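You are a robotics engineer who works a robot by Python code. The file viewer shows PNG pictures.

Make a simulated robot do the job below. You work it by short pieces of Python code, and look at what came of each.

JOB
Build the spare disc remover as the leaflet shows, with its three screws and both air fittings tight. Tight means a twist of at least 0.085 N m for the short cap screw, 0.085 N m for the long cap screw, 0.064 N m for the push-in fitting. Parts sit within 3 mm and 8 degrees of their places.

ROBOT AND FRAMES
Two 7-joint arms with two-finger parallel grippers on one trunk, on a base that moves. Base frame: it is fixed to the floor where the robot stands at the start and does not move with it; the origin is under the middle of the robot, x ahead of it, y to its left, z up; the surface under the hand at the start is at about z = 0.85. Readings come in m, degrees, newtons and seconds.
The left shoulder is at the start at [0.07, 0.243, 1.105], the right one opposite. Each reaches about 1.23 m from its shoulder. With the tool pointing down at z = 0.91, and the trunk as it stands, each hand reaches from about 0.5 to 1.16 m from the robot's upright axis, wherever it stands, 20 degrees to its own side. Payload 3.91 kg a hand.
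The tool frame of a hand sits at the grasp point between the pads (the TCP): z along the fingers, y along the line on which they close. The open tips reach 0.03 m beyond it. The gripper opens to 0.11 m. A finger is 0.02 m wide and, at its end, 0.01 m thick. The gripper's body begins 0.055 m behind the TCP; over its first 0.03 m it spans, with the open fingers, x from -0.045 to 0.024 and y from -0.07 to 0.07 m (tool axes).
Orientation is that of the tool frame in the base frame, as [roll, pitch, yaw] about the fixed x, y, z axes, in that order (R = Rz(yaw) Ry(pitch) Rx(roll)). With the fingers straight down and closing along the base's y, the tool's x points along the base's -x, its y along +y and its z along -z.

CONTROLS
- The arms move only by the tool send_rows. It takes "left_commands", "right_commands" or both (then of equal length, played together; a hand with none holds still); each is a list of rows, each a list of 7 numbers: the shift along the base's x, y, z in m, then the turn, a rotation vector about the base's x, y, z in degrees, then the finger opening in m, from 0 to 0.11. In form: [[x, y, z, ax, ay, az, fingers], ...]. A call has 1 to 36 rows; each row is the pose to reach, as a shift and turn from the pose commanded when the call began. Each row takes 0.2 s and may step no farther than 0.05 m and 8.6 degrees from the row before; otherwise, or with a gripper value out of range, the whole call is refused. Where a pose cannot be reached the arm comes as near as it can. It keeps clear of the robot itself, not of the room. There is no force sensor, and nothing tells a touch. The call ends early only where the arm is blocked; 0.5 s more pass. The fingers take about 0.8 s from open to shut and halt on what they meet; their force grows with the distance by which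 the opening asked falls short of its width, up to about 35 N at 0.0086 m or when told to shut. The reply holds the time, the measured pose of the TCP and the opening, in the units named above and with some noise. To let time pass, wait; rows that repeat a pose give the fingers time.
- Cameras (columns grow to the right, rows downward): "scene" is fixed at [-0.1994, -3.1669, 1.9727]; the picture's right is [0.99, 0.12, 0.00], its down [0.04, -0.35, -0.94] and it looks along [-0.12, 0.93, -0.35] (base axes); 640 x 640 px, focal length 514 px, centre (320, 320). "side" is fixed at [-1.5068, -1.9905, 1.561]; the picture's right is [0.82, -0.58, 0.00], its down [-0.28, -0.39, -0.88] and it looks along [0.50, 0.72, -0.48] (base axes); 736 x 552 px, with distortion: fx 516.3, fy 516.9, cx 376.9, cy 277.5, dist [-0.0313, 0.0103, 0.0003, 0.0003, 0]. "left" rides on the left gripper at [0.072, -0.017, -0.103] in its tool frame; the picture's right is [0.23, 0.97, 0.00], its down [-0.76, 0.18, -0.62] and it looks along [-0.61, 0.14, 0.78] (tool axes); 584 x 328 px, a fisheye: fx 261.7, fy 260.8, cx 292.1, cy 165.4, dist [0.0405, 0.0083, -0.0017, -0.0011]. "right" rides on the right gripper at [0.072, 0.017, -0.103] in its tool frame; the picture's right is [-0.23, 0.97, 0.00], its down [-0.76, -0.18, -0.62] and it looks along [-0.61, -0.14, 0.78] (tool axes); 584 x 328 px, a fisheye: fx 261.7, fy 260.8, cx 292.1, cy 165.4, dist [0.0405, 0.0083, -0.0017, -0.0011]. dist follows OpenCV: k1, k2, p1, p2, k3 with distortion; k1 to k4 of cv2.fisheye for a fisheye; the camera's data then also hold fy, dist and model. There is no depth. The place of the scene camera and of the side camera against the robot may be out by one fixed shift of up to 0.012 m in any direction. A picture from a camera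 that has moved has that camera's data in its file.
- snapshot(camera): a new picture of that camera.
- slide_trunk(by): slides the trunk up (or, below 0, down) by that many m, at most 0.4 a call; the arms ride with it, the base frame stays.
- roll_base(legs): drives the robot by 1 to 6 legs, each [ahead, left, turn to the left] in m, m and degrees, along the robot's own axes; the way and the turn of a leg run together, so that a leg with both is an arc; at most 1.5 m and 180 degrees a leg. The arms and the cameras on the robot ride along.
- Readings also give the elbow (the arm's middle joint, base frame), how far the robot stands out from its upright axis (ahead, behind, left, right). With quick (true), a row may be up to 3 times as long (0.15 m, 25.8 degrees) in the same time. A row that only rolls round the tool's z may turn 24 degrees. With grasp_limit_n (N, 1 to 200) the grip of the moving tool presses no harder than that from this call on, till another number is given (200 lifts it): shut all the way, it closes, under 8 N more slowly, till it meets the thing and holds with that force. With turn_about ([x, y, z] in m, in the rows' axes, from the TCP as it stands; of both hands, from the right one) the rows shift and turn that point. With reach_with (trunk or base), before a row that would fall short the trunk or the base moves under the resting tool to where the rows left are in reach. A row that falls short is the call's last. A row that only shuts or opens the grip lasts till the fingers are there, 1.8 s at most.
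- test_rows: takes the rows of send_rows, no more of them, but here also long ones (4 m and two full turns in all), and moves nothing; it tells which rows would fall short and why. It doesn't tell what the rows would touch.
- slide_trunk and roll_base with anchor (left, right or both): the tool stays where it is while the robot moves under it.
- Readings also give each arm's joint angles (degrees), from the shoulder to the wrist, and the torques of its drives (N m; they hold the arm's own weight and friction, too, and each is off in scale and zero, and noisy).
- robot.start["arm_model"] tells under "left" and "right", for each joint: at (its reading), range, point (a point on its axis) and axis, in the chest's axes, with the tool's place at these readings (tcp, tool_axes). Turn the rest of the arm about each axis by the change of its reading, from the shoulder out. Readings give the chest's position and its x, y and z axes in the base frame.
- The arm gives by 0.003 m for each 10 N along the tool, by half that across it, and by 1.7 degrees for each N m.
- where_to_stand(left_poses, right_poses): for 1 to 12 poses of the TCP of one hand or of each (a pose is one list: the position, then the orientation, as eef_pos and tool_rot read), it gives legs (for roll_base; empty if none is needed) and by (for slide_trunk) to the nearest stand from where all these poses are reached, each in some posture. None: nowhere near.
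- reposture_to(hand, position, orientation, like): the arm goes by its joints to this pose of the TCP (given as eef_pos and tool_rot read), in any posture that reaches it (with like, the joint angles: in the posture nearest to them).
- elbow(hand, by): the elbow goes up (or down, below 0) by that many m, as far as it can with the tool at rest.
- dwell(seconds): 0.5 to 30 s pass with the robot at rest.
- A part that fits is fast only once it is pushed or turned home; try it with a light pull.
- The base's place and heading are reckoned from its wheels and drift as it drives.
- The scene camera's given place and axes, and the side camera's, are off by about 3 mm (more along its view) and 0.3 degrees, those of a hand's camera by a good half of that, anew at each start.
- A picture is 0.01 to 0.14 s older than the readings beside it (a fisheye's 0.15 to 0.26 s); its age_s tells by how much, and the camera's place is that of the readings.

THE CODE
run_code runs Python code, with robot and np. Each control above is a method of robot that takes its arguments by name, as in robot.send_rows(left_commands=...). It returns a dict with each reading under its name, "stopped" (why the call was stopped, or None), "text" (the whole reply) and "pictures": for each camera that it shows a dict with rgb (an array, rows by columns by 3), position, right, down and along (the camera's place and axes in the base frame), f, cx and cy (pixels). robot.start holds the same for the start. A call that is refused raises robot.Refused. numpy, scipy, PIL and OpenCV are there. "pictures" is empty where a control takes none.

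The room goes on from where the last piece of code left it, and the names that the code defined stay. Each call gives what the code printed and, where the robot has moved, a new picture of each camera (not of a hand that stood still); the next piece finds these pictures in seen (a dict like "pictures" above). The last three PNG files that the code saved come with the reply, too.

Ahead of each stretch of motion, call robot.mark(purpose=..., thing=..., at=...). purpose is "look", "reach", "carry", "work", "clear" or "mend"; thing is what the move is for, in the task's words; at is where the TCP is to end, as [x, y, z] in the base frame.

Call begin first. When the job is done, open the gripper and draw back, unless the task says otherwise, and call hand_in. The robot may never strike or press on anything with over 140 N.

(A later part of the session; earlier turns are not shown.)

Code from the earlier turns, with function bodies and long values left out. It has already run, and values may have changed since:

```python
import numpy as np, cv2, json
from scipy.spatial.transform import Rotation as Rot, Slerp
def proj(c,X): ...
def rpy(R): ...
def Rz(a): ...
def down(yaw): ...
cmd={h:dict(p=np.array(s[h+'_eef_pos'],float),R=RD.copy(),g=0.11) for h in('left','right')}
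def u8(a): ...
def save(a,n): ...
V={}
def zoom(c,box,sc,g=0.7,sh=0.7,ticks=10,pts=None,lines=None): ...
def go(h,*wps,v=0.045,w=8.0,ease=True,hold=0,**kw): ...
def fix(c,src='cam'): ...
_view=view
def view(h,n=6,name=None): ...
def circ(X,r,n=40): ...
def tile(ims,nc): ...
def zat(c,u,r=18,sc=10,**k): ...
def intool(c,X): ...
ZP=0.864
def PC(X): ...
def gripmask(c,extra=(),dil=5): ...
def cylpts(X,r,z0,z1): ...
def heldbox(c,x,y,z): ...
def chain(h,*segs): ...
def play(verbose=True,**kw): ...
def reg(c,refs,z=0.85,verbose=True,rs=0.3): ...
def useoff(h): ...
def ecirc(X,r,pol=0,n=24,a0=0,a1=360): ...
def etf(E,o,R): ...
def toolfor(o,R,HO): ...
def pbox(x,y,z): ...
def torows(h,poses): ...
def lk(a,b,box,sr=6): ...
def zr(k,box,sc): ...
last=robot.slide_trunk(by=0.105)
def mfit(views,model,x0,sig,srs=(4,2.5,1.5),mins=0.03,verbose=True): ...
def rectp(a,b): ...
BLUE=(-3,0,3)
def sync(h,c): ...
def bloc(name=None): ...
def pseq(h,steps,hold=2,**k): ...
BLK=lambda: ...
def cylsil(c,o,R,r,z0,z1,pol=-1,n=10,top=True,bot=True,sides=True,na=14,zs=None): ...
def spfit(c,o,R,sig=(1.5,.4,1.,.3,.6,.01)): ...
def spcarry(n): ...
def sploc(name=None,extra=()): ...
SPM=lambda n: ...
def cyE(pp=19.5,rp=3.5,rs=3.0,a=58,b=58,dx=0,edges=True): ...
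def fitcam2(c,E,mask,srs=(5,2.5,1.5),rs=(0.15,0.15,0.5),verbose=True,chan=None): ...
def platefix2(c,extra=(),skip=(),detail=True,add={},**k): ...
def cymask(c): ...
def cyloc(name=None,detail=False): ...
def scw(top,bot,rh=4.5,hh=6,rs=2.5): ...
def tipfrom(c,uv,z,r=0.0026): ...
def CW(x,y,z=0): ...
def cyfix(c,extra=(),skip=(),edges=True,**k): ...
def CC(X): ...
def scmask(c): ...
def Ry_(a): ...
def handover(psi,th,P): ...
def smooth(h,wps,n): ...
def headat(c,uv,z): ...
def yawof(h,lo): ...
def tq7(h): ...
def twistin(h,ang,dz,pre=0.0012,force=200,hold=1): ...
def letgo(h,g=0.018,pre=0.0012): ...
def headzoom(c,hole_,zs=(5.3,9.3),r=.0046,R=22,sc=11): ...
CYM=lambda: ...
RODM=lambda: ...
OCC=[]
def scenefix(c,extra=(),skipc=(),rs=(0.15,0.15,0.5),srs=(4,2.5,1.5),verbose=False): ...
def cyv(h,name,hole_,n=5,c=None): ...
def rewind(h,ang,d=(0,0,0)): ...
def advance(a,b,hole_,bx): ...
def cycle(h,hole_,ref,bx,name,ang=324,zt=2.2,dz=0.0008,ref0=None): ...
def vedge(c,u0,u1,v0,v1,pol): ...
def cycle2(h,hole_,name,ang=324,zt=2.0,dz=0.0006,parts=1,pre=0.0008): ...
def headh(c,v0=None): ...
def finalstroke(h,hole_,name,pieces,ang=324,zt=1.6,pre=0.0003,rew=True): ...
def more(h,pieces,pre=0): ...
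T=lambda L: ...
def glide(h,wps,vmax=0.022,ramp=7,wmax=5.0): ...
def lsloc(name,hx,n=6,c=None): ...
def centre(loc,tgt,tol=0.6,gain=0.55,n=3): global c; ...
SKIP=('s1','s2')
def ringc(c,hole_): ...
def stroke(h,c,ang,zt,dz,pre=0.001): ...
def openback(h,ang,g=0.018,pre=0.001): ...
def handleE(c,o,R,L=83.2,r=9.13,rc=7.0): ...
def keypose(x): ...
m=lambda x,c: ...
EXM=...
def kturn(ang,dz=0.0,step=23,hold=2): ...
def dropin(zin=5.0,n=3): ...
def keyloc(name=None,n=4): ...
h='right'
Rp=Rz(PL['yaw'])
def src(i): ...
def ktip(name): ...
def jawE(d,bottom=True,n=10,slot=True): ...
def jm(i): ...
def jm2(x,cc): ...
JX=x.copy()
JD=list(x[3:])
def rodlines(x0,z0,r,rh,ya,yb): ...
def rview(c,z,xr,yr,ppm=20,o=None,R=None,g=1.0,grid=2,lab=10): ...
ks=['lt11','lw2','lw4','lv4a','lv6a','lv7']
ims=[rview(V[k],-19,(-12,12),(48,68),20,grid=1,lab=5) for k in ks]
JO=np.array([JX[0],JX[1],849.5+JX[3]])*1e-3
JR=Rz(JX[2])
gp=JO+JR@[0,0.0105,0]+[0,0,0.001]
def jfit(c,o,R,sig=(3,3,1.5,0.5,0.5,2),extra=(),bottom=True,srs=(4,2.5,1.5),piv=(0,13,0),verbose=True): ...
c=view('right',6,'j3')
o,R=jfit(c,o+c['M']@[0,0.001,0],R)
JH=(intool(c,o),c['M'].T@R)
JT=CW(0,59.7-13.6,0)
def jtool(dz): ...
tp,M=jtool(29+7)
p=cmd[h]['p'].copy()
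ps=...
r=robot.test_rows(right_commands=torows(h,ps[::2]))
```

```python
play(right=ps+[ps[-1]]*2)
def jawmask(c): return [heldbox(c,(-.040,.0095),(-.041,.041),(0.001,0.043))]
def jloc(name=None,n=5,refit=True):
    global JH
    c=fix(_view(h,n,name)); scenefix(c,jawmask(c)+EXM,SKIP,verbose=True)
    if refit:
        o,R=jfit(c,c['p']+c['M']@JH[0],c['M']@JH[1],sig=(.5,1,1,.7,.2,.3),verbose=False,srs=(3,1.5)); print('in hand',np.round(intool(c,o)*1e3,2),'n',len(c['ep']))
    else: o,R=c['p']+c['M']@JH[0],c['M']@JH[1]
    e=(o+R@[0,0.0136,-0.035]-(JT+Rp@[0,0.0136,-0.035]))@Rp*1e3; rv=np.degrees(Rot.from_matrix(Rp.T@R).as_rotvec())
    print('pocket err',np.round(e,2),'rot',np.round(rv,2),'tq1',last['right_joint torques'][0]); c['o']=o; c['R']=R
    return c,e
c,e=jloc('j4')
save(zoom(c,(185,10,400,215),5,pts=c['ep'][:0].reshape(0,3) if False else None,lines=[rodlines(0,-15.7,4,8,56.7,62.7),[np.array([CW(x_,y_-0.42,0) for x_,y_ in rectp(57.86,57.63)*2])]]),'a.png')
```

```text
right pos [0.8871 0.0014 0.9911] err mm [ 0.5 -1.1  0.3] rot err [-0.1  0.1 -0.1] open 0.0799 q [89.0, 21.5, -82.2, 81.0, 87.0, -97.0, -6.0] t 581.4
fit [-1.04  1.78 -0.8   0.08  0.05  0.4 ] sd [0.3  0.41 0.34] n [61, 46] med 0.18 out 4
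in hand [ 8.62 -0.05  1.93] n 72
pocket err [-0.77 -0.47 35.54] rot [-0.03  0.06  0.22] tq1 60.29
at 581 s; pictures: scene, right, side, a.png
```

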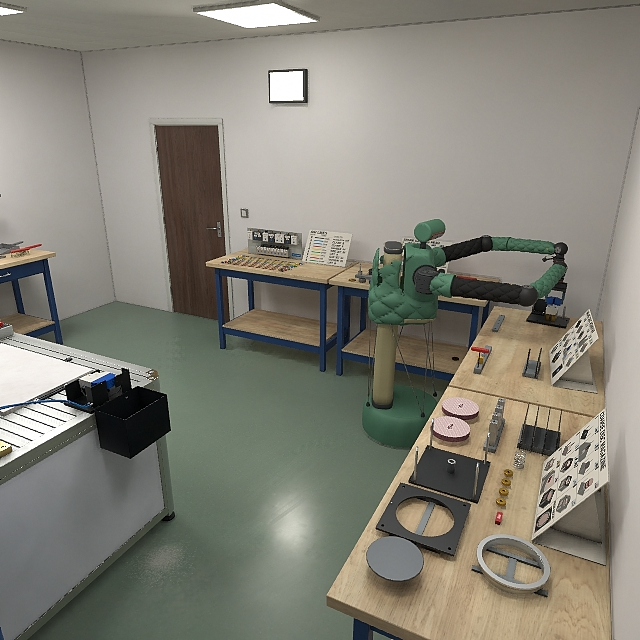

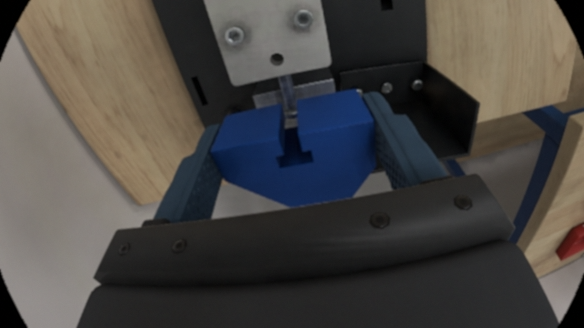

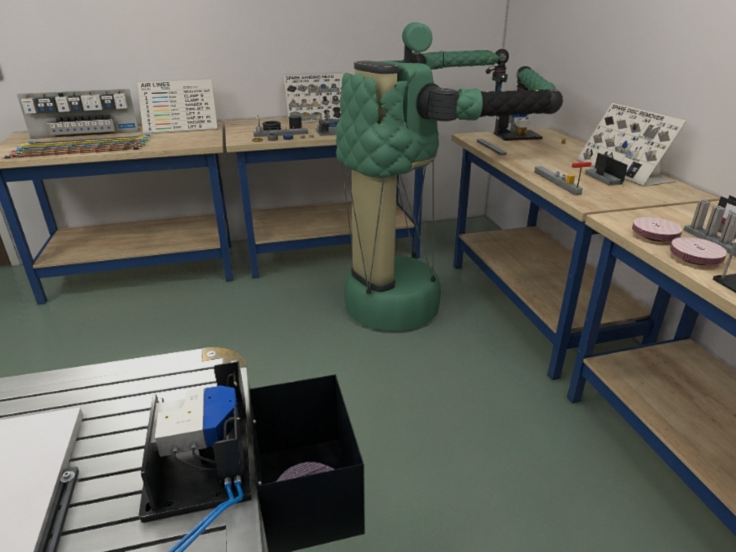

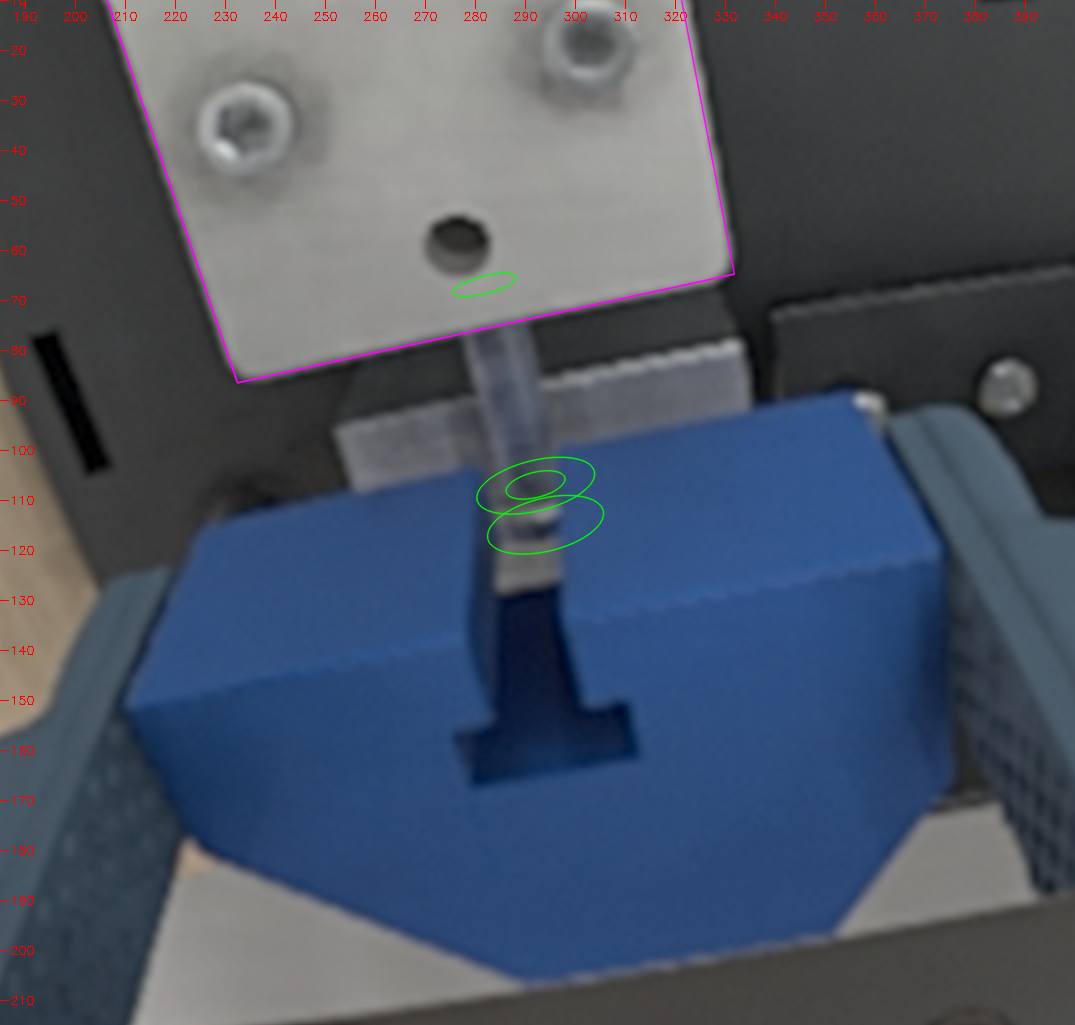

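```python
pseq(h,[((-e[0]*.6,-e[1]*.6,30.7-e[2]),2.5)],verbose=False)
c,e=jloc('j5')
def jz(c):
    o,R=c['o'],c['R']; a,d1,b,d2=JD[3:7]; T=[(-a,0),(-a,d1),(-b,d1),(-b,d2),(b,d2),(b,d1),(a,d1),(a,0)]
    L=[o+np.array([(x_,y_,-JD[0]) for x_,y_ in T])*1e-3@R.T]
    return tile([zoom(c,(265,85,320,140),11,lines=[rodlines(0,-15.7,4,8,56.7,62.7),L]),zoom(c,(265,85,320,140),11)],2)
save(jz(c),'a.png')
```

```text
fit [-0.34  0.38 -0.51  0.07  0.02  0.43] sd [0.29 0.4  0.33] n [61, 46] med 0.2 out 4
in hand [ 8.6  -0.04  1.99] n 74
pocket err [-0.82  0.08 29.83] rot [0.16 0.08 0.29] tq1 61.22
at 582 s; pictures: scene, right, side, a.png
```

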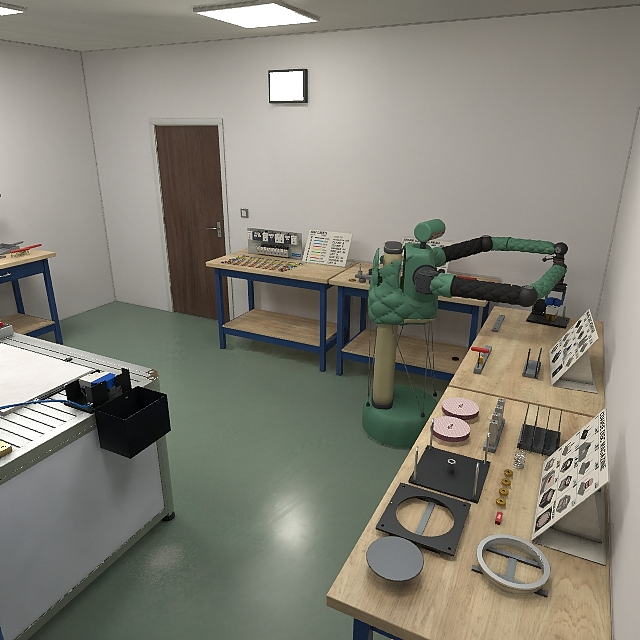

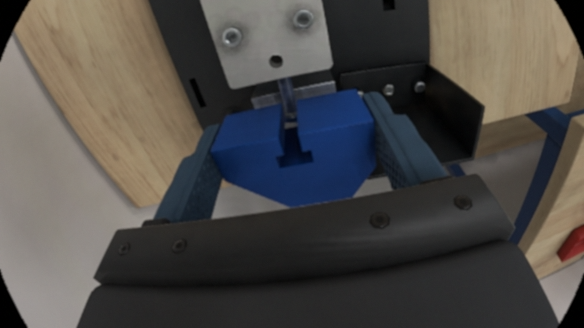

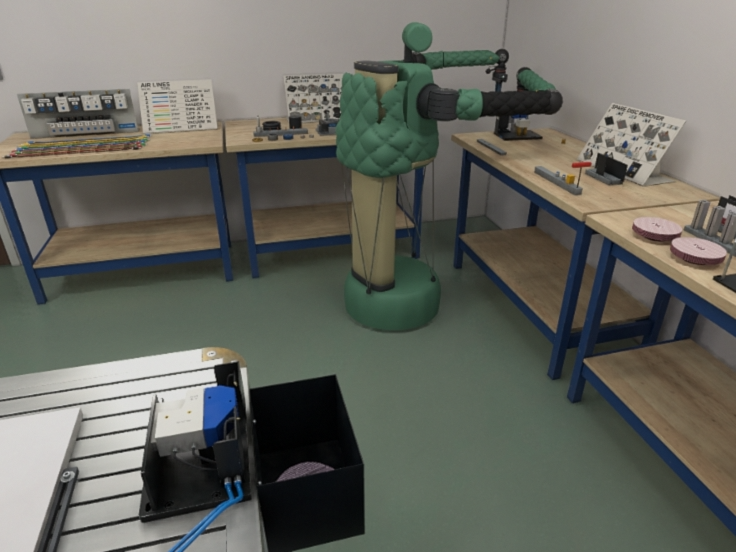

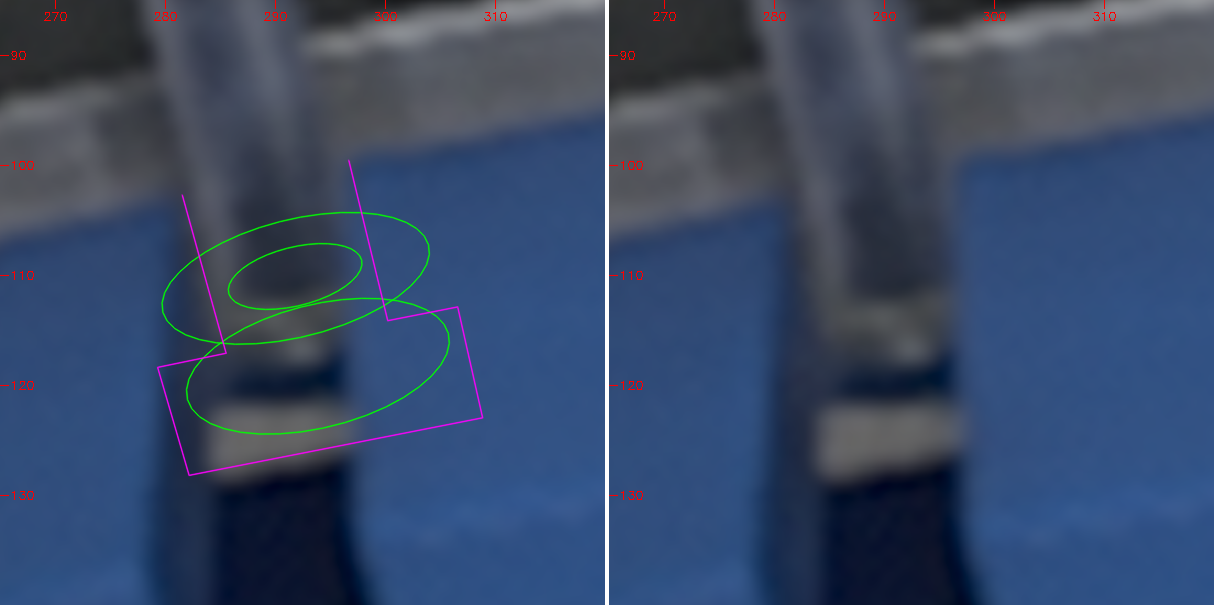

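```python
pseq(h,[((0.5,-0.3,0),1),((0.5,-0.3,-4),2),((0.5,-0.3,-11),3.5)],verbose=False)
c,e=jloc('j6'); save(jz(c),'a.png')
```

```text
fit [-0.07  0.44 -1.99  0.1   0.1   0.28] sd [0.26 0.38 0.32] n [61, 46] med 0.2 out 5
in hand [8.9  0.02 1.69] n 75
pocket err [-0.8   0.26 20.25] rot [0.5  0.25 0.5 ] tq1 60.88
at 584 s; pictures: scene, right, side, a.png
```

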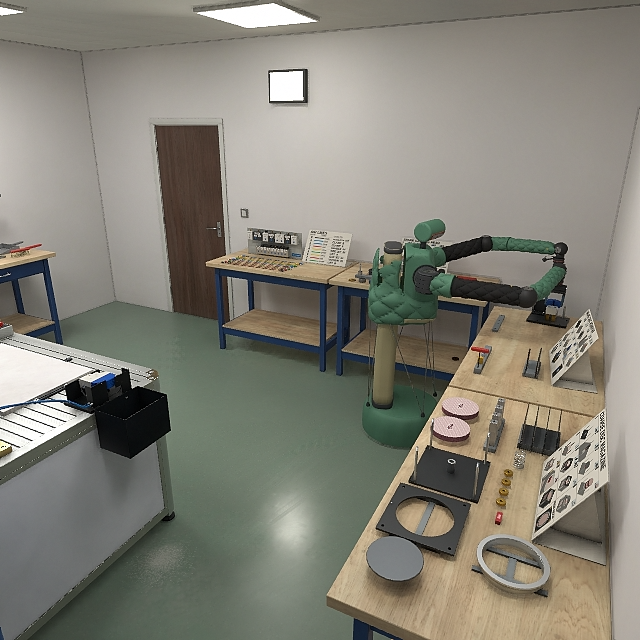

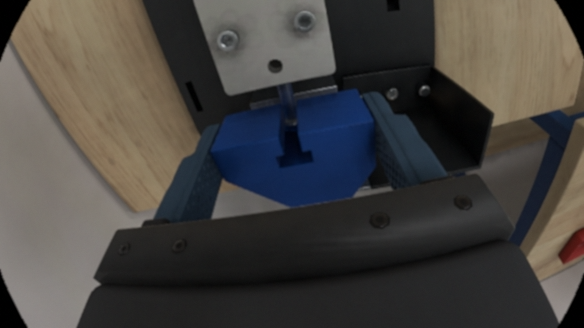

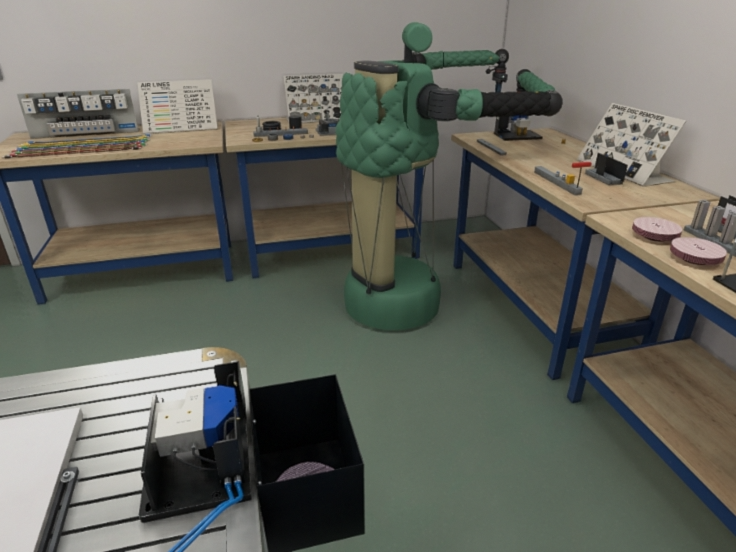

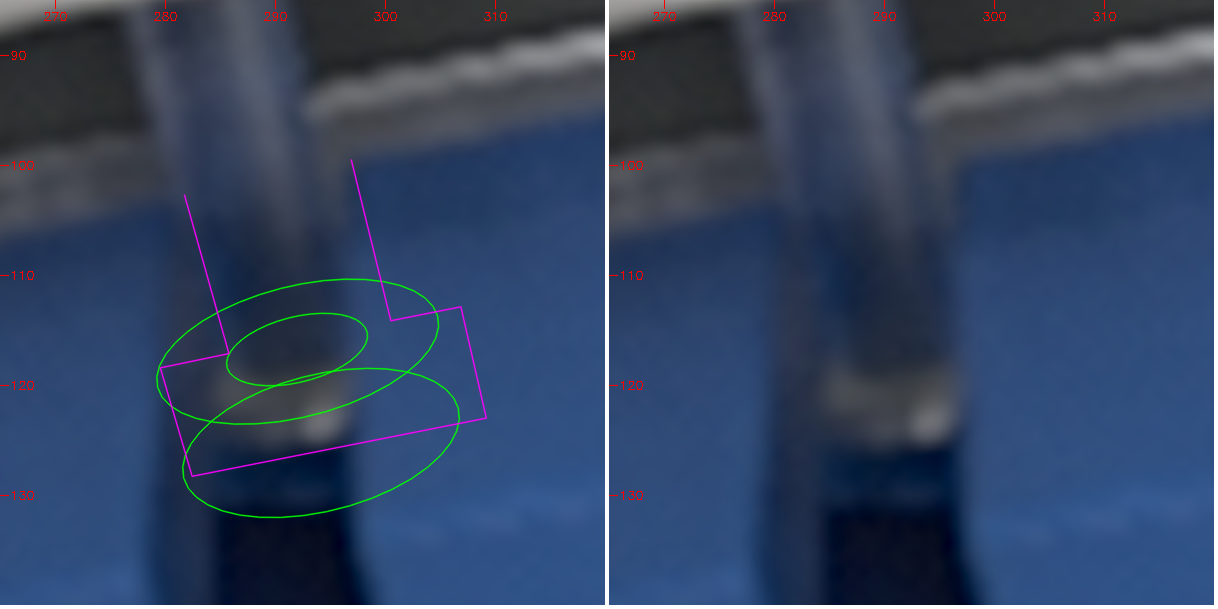

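```python
pseq(h,[((0.3,0,-17),4.5),((0.3,0,-24),2.4)],verbose=False)
c,e=jloc('j7'); save(zoom(c,(185,40,400,215),5),'a.png')
```

```text
fit [-0.51  1.01 -0.07  0.04  0.    0.38] sd [0.22 0.33 0.24] n [63, 35] med 0.11 out 0
in hand [9.52 0.13 1.32] n 85
pocket err [-0.52  0.14 -0.64] rot [0.85 0.1  0.3 ] tq1 56.44
at 586 s; pictures: scene, right, side, a.png
```

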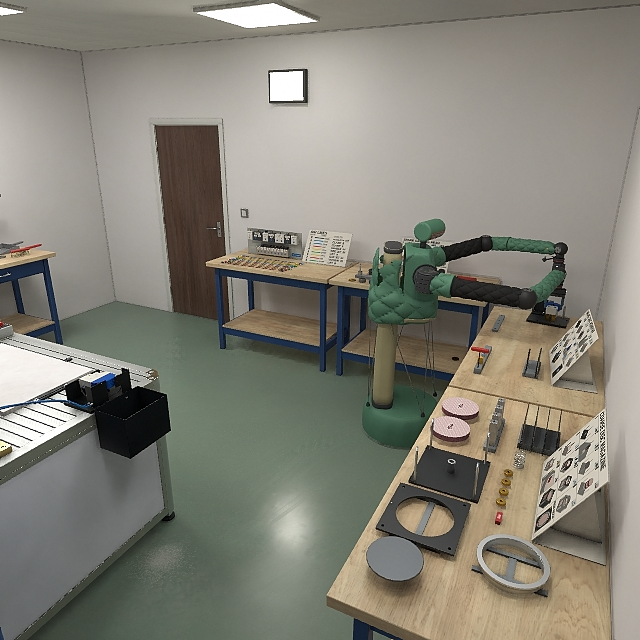

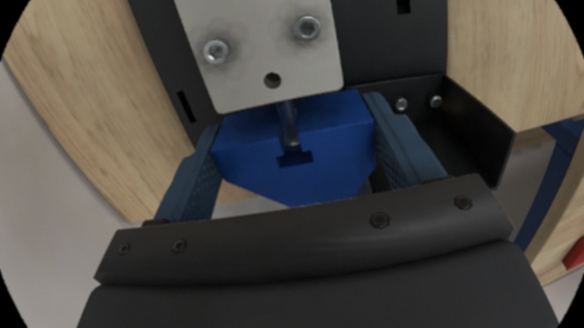

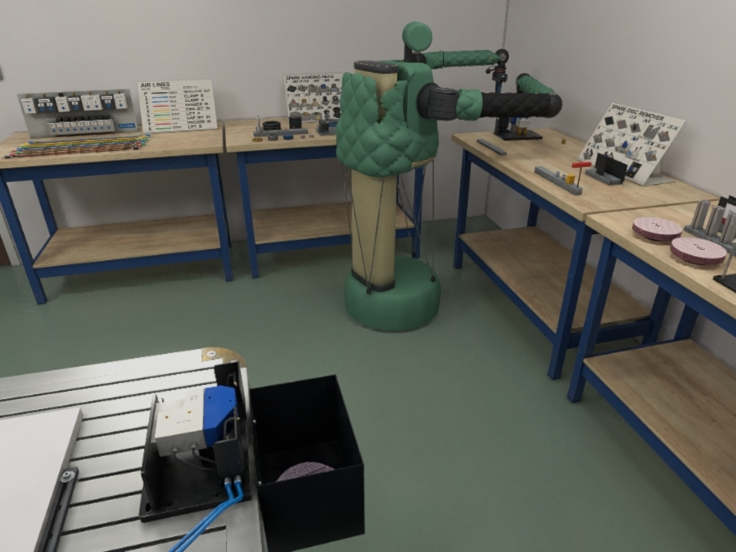

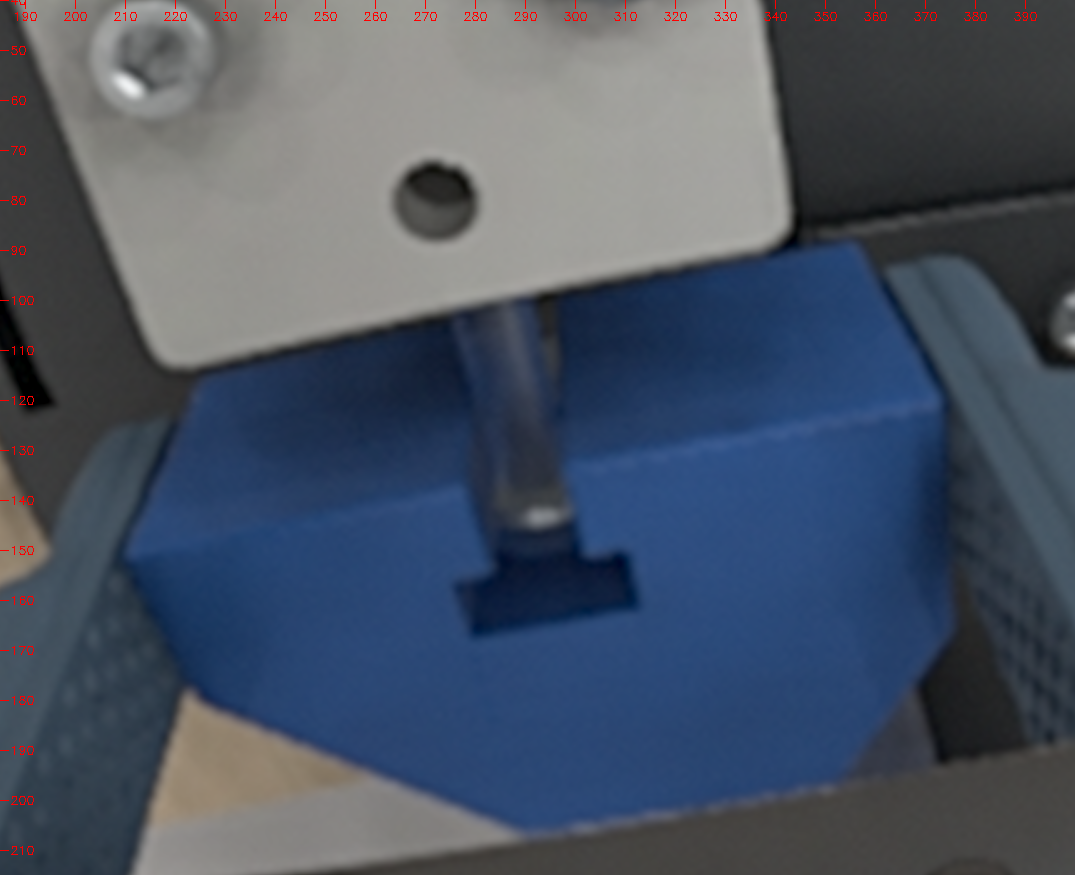

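```python
F1=np.array([0.3535,-0.6845,0.897]); F2=np.array([0.3379,-0.7274,0.8966])
ims=[]
for k in ['lt1','lt3','lt5','ls1','k4','kd1']:
    c=V[k]; d=np.linalg.norm(c['position']-F1); r=int(0.02/d*262)
    ims.append(zat(c,F1-[0,0,0.008],r,200/r)); cv2.putText(ims[-1],k,(320,390),0,0.8,(255,0,0),2)
save(tile(ims,3),'a.png')
save(tile([zr('l2',(290,35,390,90),7),zr('l1',(180,0,280,90),6)],2),'b.png')
```

```text
at 586 s; pictures: a.png, b.png
```

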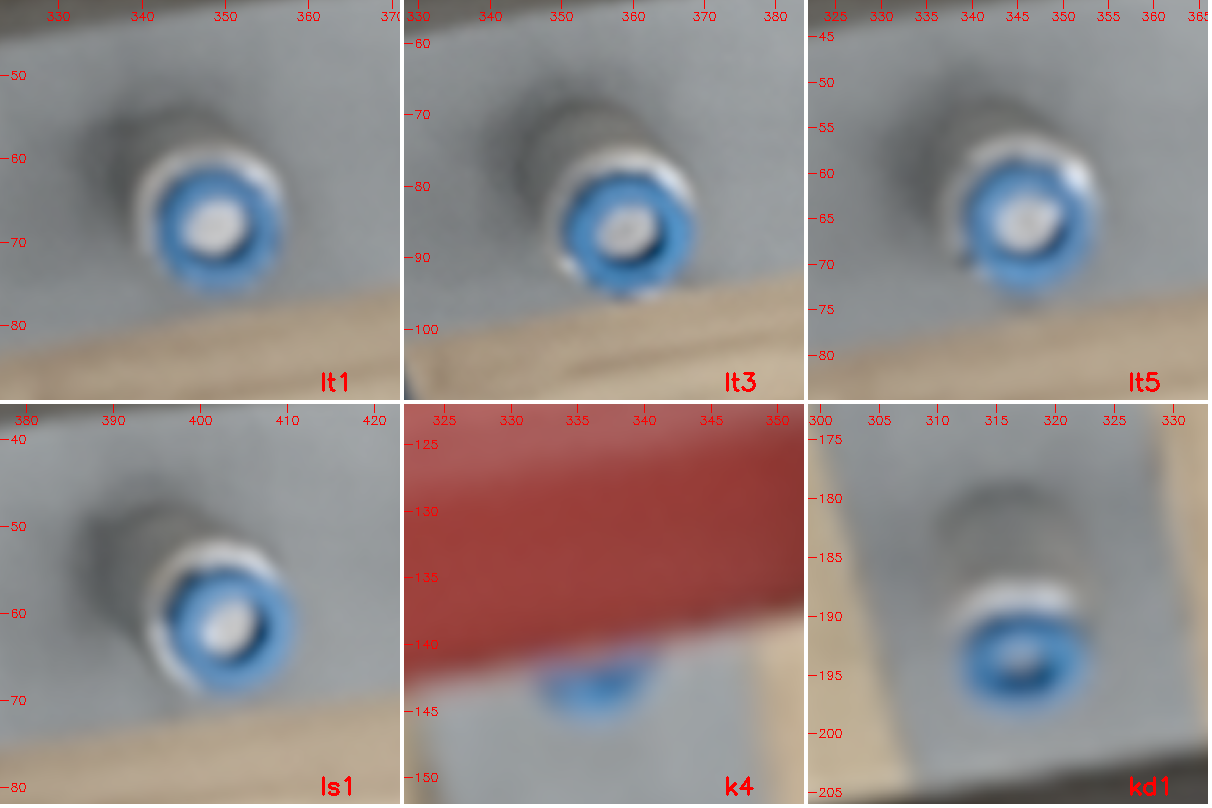

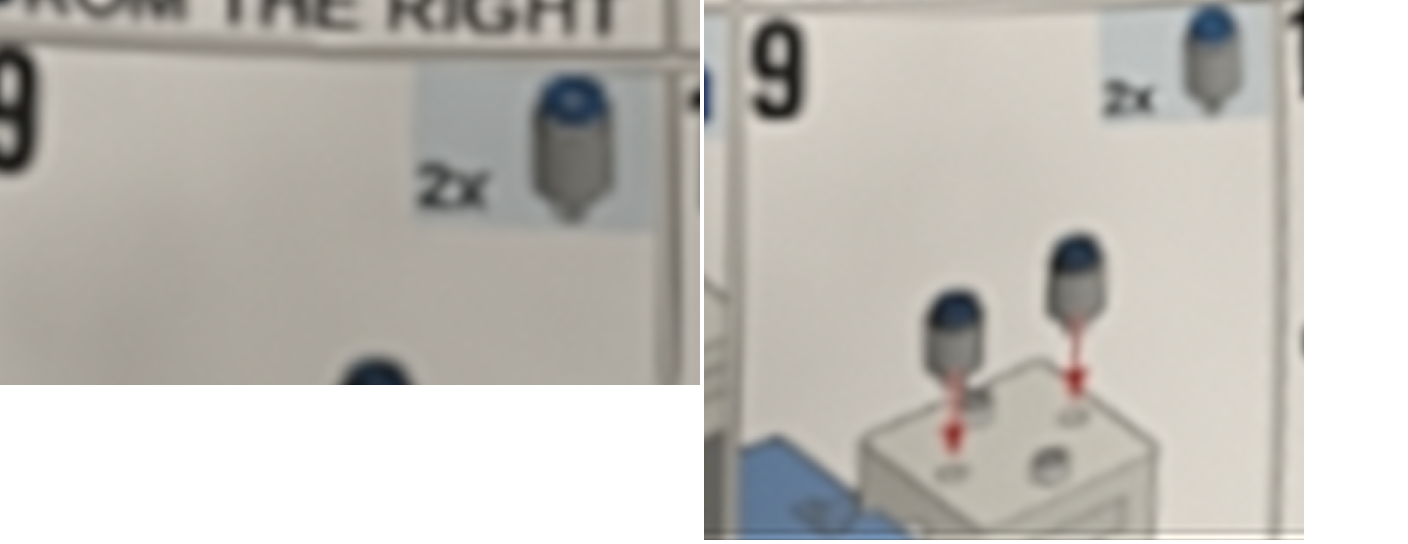

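```python
p=cmd[h]['p'].copy()
play(right=[(p-[0,0,0.002],cmd[h]['R'],0.06)]*2+[(p+[0,0,0.002],cmd[h]['R'],0.06)],verbose=False)
robot.mark(purpose='clear',thing='blue jaw',at=list(map(float,p+[0,0,0.06])))
go(h,(None,None,0.092),hold=1,verbose=False)
c=fix(_view(h,4,'j8')); scenefix(c,jawmask(c)+EXM,SKIP,verbose=True)
o,R=jfit(c,JT,Rp,sig=(1,1,1,.7,.5,1),srs=(3,1.5)); print('jaw at',PC(o),np.degrees(Rot.from_matrix(Rp.T@R).as_rotvec())); JFIN=(o,R)
JAWM=lambda: pbox((67,150),(-36.5,13),(48,90)); OCC.append(JAWM())
useoff(h); p=cmd[h]['p'].copy(); hov=F1+[0,0,0.045]; Ry=down(150)
robot.mark(purpose='reach',thing='push-in fitting 1',at=list(map(float,F1+[0,0,0.013])))
ps=chain(h,([(p+[0,0,0.02],None,None)],dict(v=0.02,ease=False)),([(p+[0,0,0.05],None,None),(p+[-0.05,-0.08,0.075],down(78),0.07),((0.55,-0.42,1.02),down(118),0.035),(hov+[0.025,0.035,0.03],Ry,0.028),(hov,None,None)],dict(v=0.045)))
r=robot.test_rows(right_commands=torows(h,ps)); print(r['text'][:300],len(ps))
if 'every row' in r['text']:
    play(right=ps+[ps[-1]]*2)
    c=view('right',8,'fa1'); reg(c,[V['lt1'],V['lt3'],V['lt5']],0.85)
    save(tile([zat(c,F1-[0,0,0.008],30,10,lines=[[circ(F1,.006),circ(F1-[0,0,.0202],.007)]]),zat(c,F1-[0,0,0.008],30,10,g=1)],2),'a.png')
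```

```text
fit [ 0.32 -0.35 -1.38  0.04  0.12  0.38] sd [0.21 0.31 0.23] n [62, 35] med 0.12 out 0
mfit [-0.24 -0.5  -0.57  1.05  0.29  0.39] 
  sd [0.04 0.09 0.12 0.12 0.15 0.13] n [49, 52] med 0.21 out 9
jaw at [108.4113 -35.5709  88.191 ] [1.0463 0.2879 0.3943]
every row is in reach 24
right pos [ 0.354  -0.6866  0.943 ] err mm [ 0.5 -2.1  1. ] rot err [-0.   0.1  0.1] open 0.029 q [82.1, 118.0, -85.3, 128.5, 91.3, -85.7, -139.5] t 593.7
cam-tool [ 0.3557 -0.6841  0.9424] vs reading mm [ 1.7  2.5 -0.6] vs cmd [2.2 0.4 0.4] rot [0.09 0.16 0.1 ]
reg [-3.35 -2.52 -0.78  0.1  -0.14  0.01] sd [0.1  0.08 0.05] n 106 rms 0.69 tool [ 0.3526 -0.6865  0.9416] true-raw [ 359.6 -660.3 1059.4]
at 594 s; pictures: scene, right, side, a.png
```

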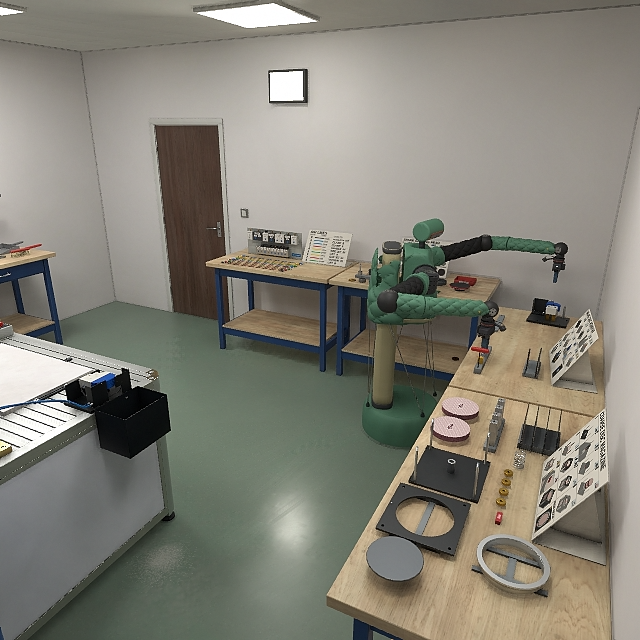

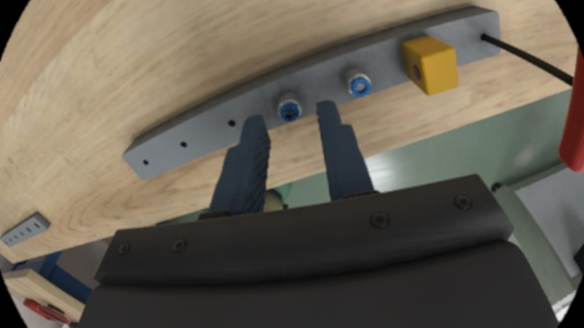

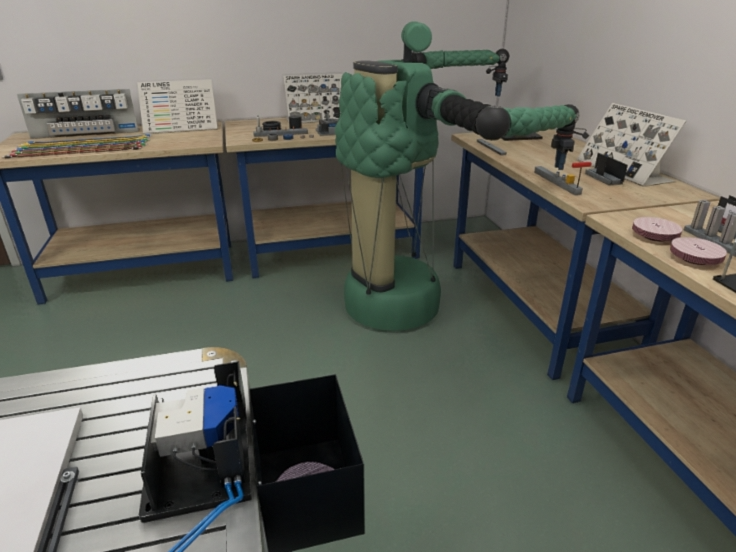

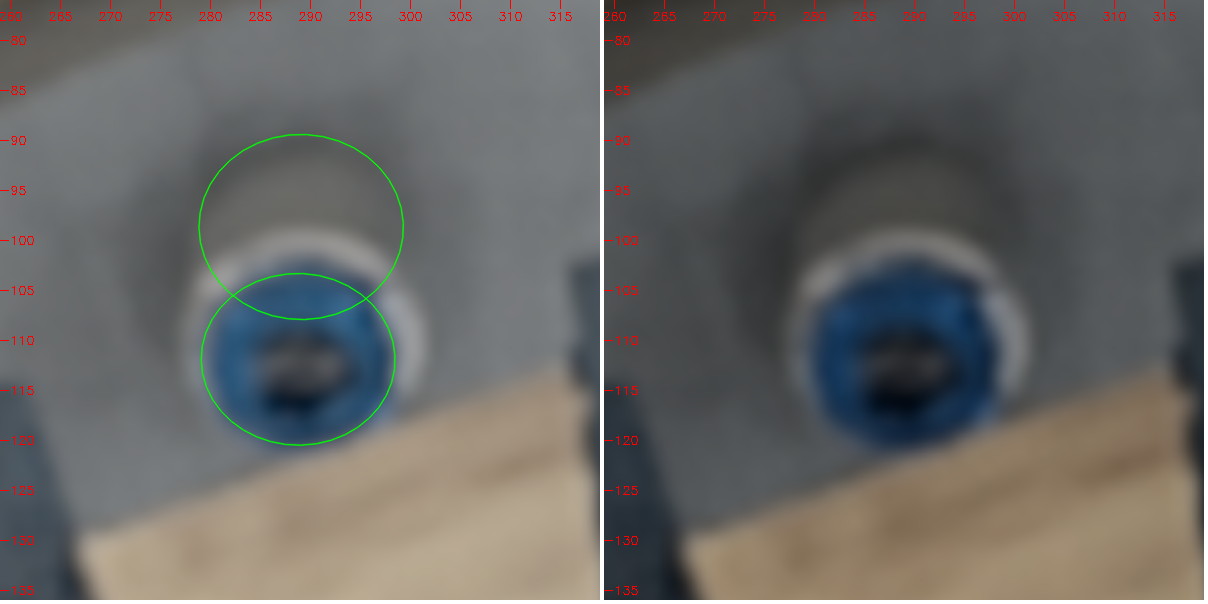

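```python
def collarE(c,o,r=6.0,Rr=np.eye(3)):
    return etf(ecirc((0,0,0),r,-1,24),o,Rr)
def colfit(c,X,r=6.0,zsig=0.01,verbose=True):
    def m(x,cc):
        o=X+x[:3]*1e-3; q=cc['position']-o; a=np.degrees(np.arctan2(q[1],q[0]))
        return etf(np.vstack([ecirc((0,0,0),x[3],-1,14,a+85,a+275),ecirc((0,0,-2.0),x[3],-1,12,a-75,a+75)]),o,np.eye(3))
    x=mfit([(c,gripmask(c,dil=1)*0,BLUE)],m,[0,0,0,r],[2,2,zsig,.5],srs=(4,2,1.5),verbose=verbose); return X+x[:3]*1e-3
c=V['fa1']; F1m=colfit(c,F1); F2m=colfit(c,F2); print(F1m,F2m)
sync(h,c); g=np.array([F1m[0],F1m[1],0.8768+0.034])
ps=smooth(h,[(g+[0,0,0.02],None,0.027),(g,None,0.026)],6); play(right=ps+[ps[-1]]*2)
c=view('right',4,'fa2'); reg(c,[V['fa1'],V['lt3']],0.85); X=colfit(c,F1m); e=intool(c,X); print('collar in tool',e*1e3,'tips over rack',(c['p'][2]-0.03-0.8768)*1e3)
if abs(e[0])>0.0012 or abs(e[1])>0.001:
    go(h,(cmd[h]['p']+c['M']@(e*[0.7,0.7,0]),None,0.022),ease=False,hold=1,verbose=False)
go(h,(None,None,0.0),hold=1,grasp_limit_n=200)
c=view('right',6,'fa3'); reg(c,[V['fa1'],V['fa2']],0.85); X=colfit(c,X); FH=intool(c,X); print('collar in tool',FH*1e3,'tips over rack',(c['p'][2]-0.03-0.8768)*1e3)
save(zat(c,X-[0,0,0.008],36,12,lines=[[circ(X,.006),circ(X-[0,0,.0202],.0078)]]),'a.png')
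```

```text
mfit [-0.7   0.25  0.    5.84] 
  sd [0.09 0.09 0.01 0.07] n [26] med 0.25 out 2
mfit [-1.32 -0.35  0.    5.75] 
  sd [0.07 0.07 0.01 0.05] n [26] med 0.09 out 0
[ 0.3528 -0.6843  0.897 ] [ 0.3366 -0.7278  0.8966]
right pos [ 0.3545 -0.6828  0.9113] err mm [1.7 1.5 0.5] rot err [0.3 0.1 0.2] open 0.0263 q [80.5, 117.7, -88.2, 128.5, 89.4, -81.8, -139.1] t 595.6
cam-tool [ 0.3557 -0.6817  0.9113] vs reading mm [ 1.2  1.1 -0. ] vs cmd [2.9 2.5 0.5] rot [0.36 0.06 0.08]
reg [-2.22 -0.18  0.07  0.16  0.04  0.07] sd [0.13 0.16 0.11] n 63 rms 0.77 tool [ 0.3533 -0.6817  0.9115] true-raw [ 360.1 -657.7 1060.1]
mfit [ 0.36 -0.08  0.    6.1 ] 
  sd [0.08 0.08 0.01 0.06] n [24] med 0.21 out 5
collar in tool [ 1.2689  2.4884 14.4933] tips over rack 4.717568918147008
right pos [ 0.3544 -0.6859  0.911 ] err mm [1.7 0.3 0.2] rot err [0.1 0.2 0.2] open 0.0134 q [80.2, 117.7, -87.4, 128.3, 89.7, -82.2, -139.4] t 597.2
cam-tool [ 0.3548 -0.6847  0.9108] vs reading mm [ 0.4  1.2 -0.2] vs cmd [2.1 1.5 0. ] rot [0.16 0.28 0.16]
reg [-1.58  0.21 -0.43  0.15 -0.12 -0.01] sd [0.09 0.11 0.05] n 89 rms 0.72 tool [ 0.3534 -0.6843  0.9104] true-raw [ 360.3 -658.3 1059. ]
mfit [0.31 0.31 0.   6.1 ] 
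  sd [0.09 0.09 0.01 0.06] n [26] med 0.29 out 3
collar in tool [-0.0277 -0.1809 13.3885] tips over rack 3.5875511910505864
at 597 s; pictures: scene, right, side, a.png
```

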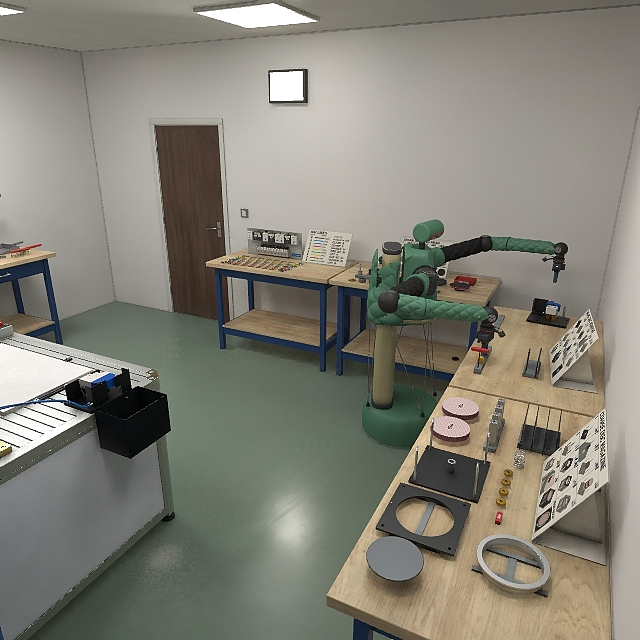

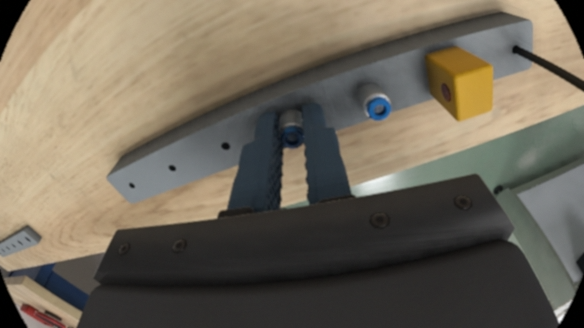

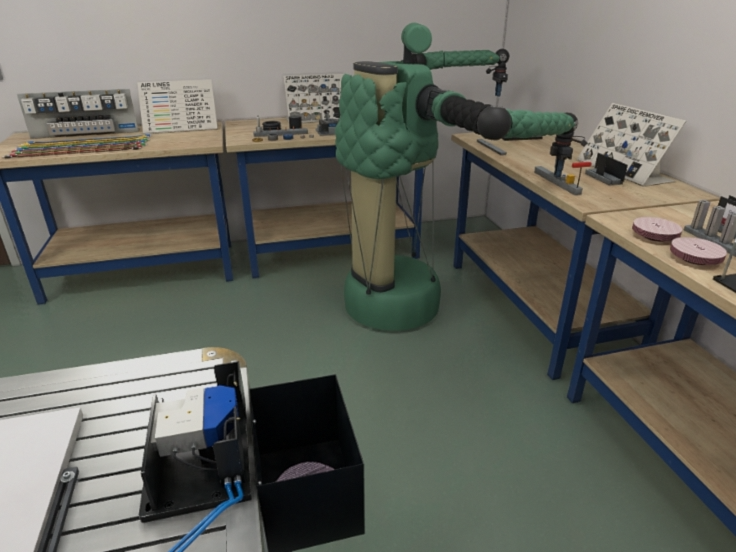

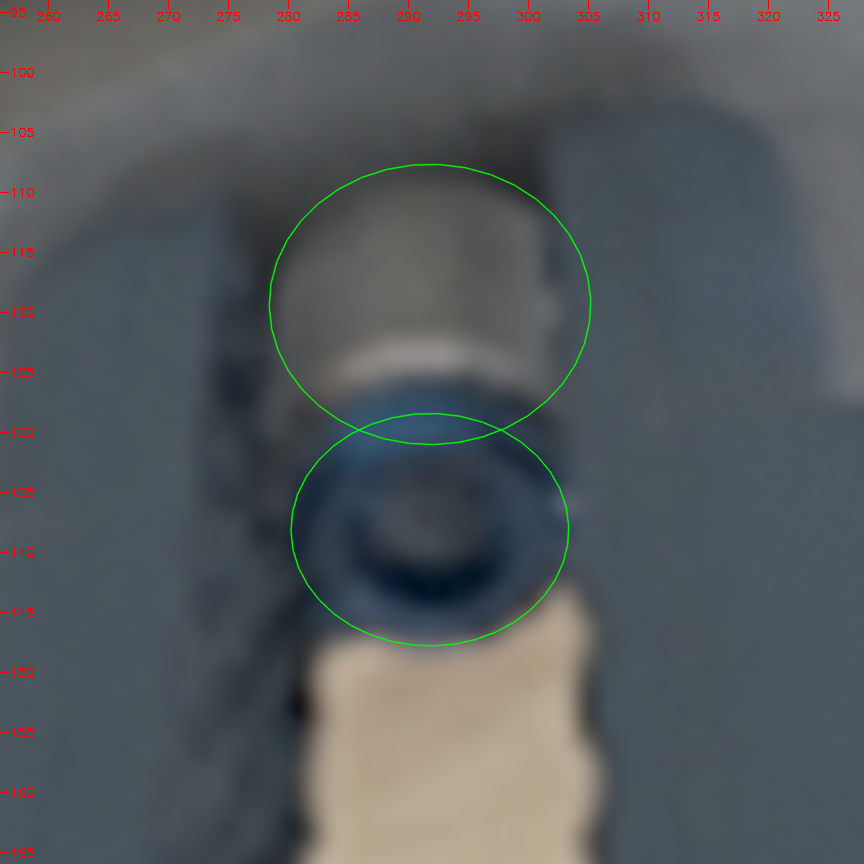

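```python
PF=(0,19.1); PR=(0,-19.9)
def carryfit(port,name):
    global c
    useoff(h); p=cmd[h]['p'].copy(); Ry=down(214); tp=CW(port[0]+0.8,port[1]+0.8,42+7)-Ry@(FH*[1,1,0])
    robot.mark(purpose='carry',thing='push-in fitting',at=list(map(float,CW(*port,35))))
    psA=smooth(h,[(p+[0,0,0.018],None,None)],5); play(right=psA,verbose=False); p=cmd[h]['p'].copy()
    ps=glide(h,[(p+[0.004,0.006,0.03],None,None),(p+[0.06,0.08,0.08],down(yawof(h,-120)+8),None),(tp+Rp@[-0.004,-0.07,0.035],down(208),None),(tp+[0,0,0.018],Ry,None),(tp,None,None)],0.033,6,wmax=7)
    r=robot.test_rows(right_commands=torows(h,ps[::2])); print(r['text'][:200],len(ps))
    if 'every row' not in r['text']: return
    play(right=ps+[ps[-1]]*max(0,min(2,36-len(ps))))
    c=fix(_view(h,8,name)); scenefix(c,fitmask(c)+EXM,SKIP,verbose=True); return c
def fitmask(c): return [heldbox(c,(-.008,.008),(-.008,.008),(.012,.043))]
c=carryfit(PF,'fa4')
print(CC(c['p']+c['M']@(FH+[0,0,0.0202])), lk(V['fa3'],c,(284,124,300,146)))
def fz(c,port,L=28):
    ax=c['M'][:,2]; X=c['p']+c['M']@FH
    ls=[[circ(X,.006),circ(X+ax*.0202,.007),circ(X+ax*L*1e-3,.003)],circ(CW(*port),.00344)]
    return tile([zoom(c,(268,85,316,155),12,lines=ls),zoom(c,(268,85,316,155),12)],2)
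save(fz(c,PF),'a.png')
```

```text
every row is in reach 34
right pos [ 0.8731 -0.0299  0.9988] err mm [ 0.1 -0.4  0.2] rot err [-0.1  0.1 -0.3] open 0.0134 q [87.0, 24.7, -78.5, 84.7, 85.6, -99.7, -154.5] t 606.5
fit [-0.2   0.69 -0.06  0.15  0.05  0.31] sd [0.54 0.69 0.55] n [67, 20] med 0.3 out 11
[-0.2857 20.8106 14.8666] (array([-0.0863, -2.3725]), np.float32(0.5940158))
at 607 s; pictures: scene, right, side, a.png
```

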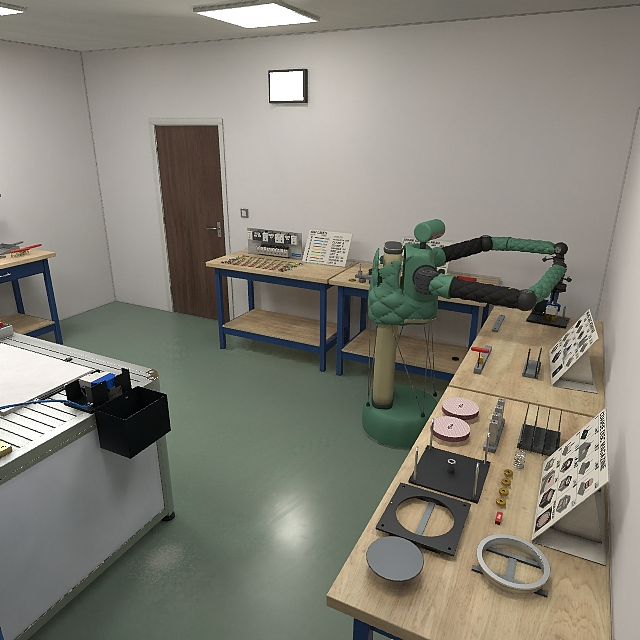

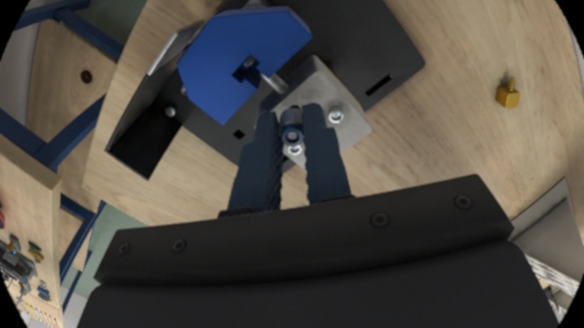

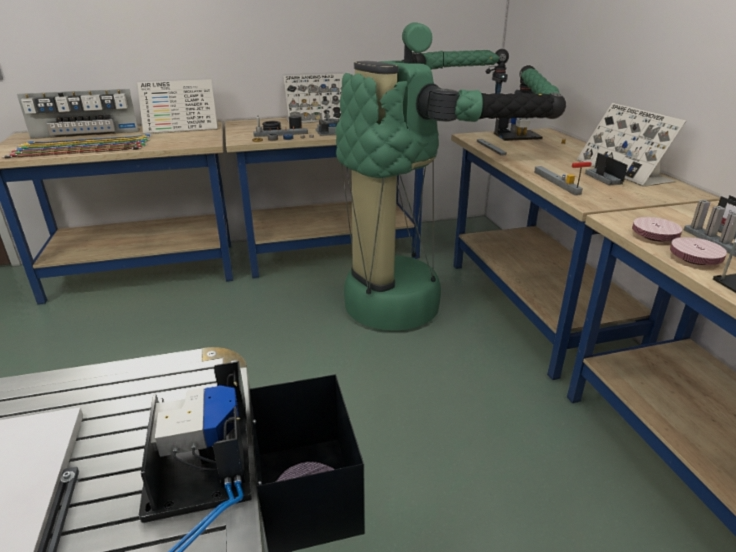

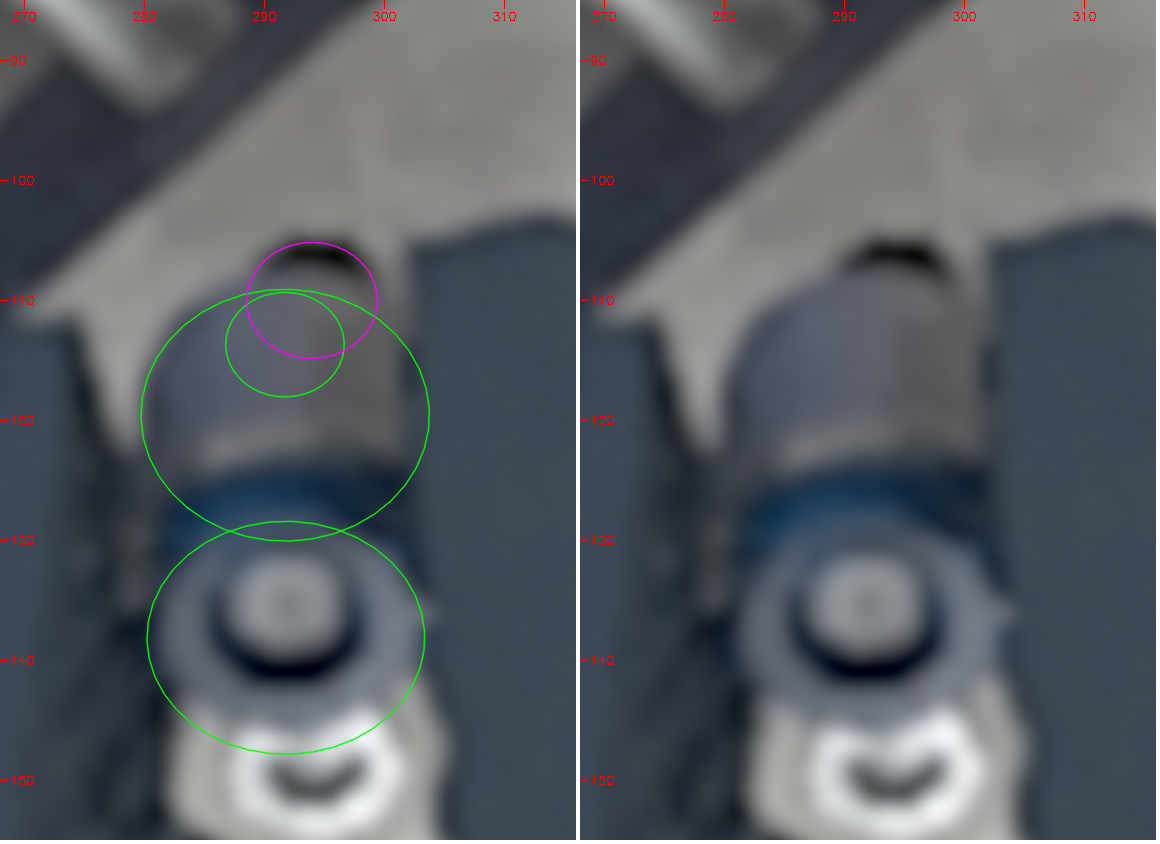

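```python
cl=fix(_view('left',16,'fa4L')); X=c['p']+c['M']@FH
scenefix(cl,fitmask(c)+EXM+[heldbox(c,(-.012,.012),(-.03,.03),(-.06,.031))],SKIP,verbose=True)
ax=c['M'][:,2]
ls=[[circ(X,.006),circ(X+ax*.0202,.007),circ(X+ax*28e-3,.003)],circ(CW(*PF),.00344)]
save(tile([zat(cl,X+ax*0.02,22,14,lines=ls),zat(cl,X+ax*0.02,22,14)],2),'a.png'); save(zoom(cl,(0,0,584,328),2),'b.png')
print(CC(cl['position']))
save(tile([zoom(V[k],(276,100,308,152),14) for k in('fa3','fa4')],2),'c.png')
```

```text
fit [-0.04 -0.85  0.6   0.09 -0.02 -0.14] sd [1.96 2.97 2.35] n [30, 25] med 0.3 out 0
[-115.4473  283.8156  213.0521]
at 607 s; pictures: a.png, b.png, c.png
```

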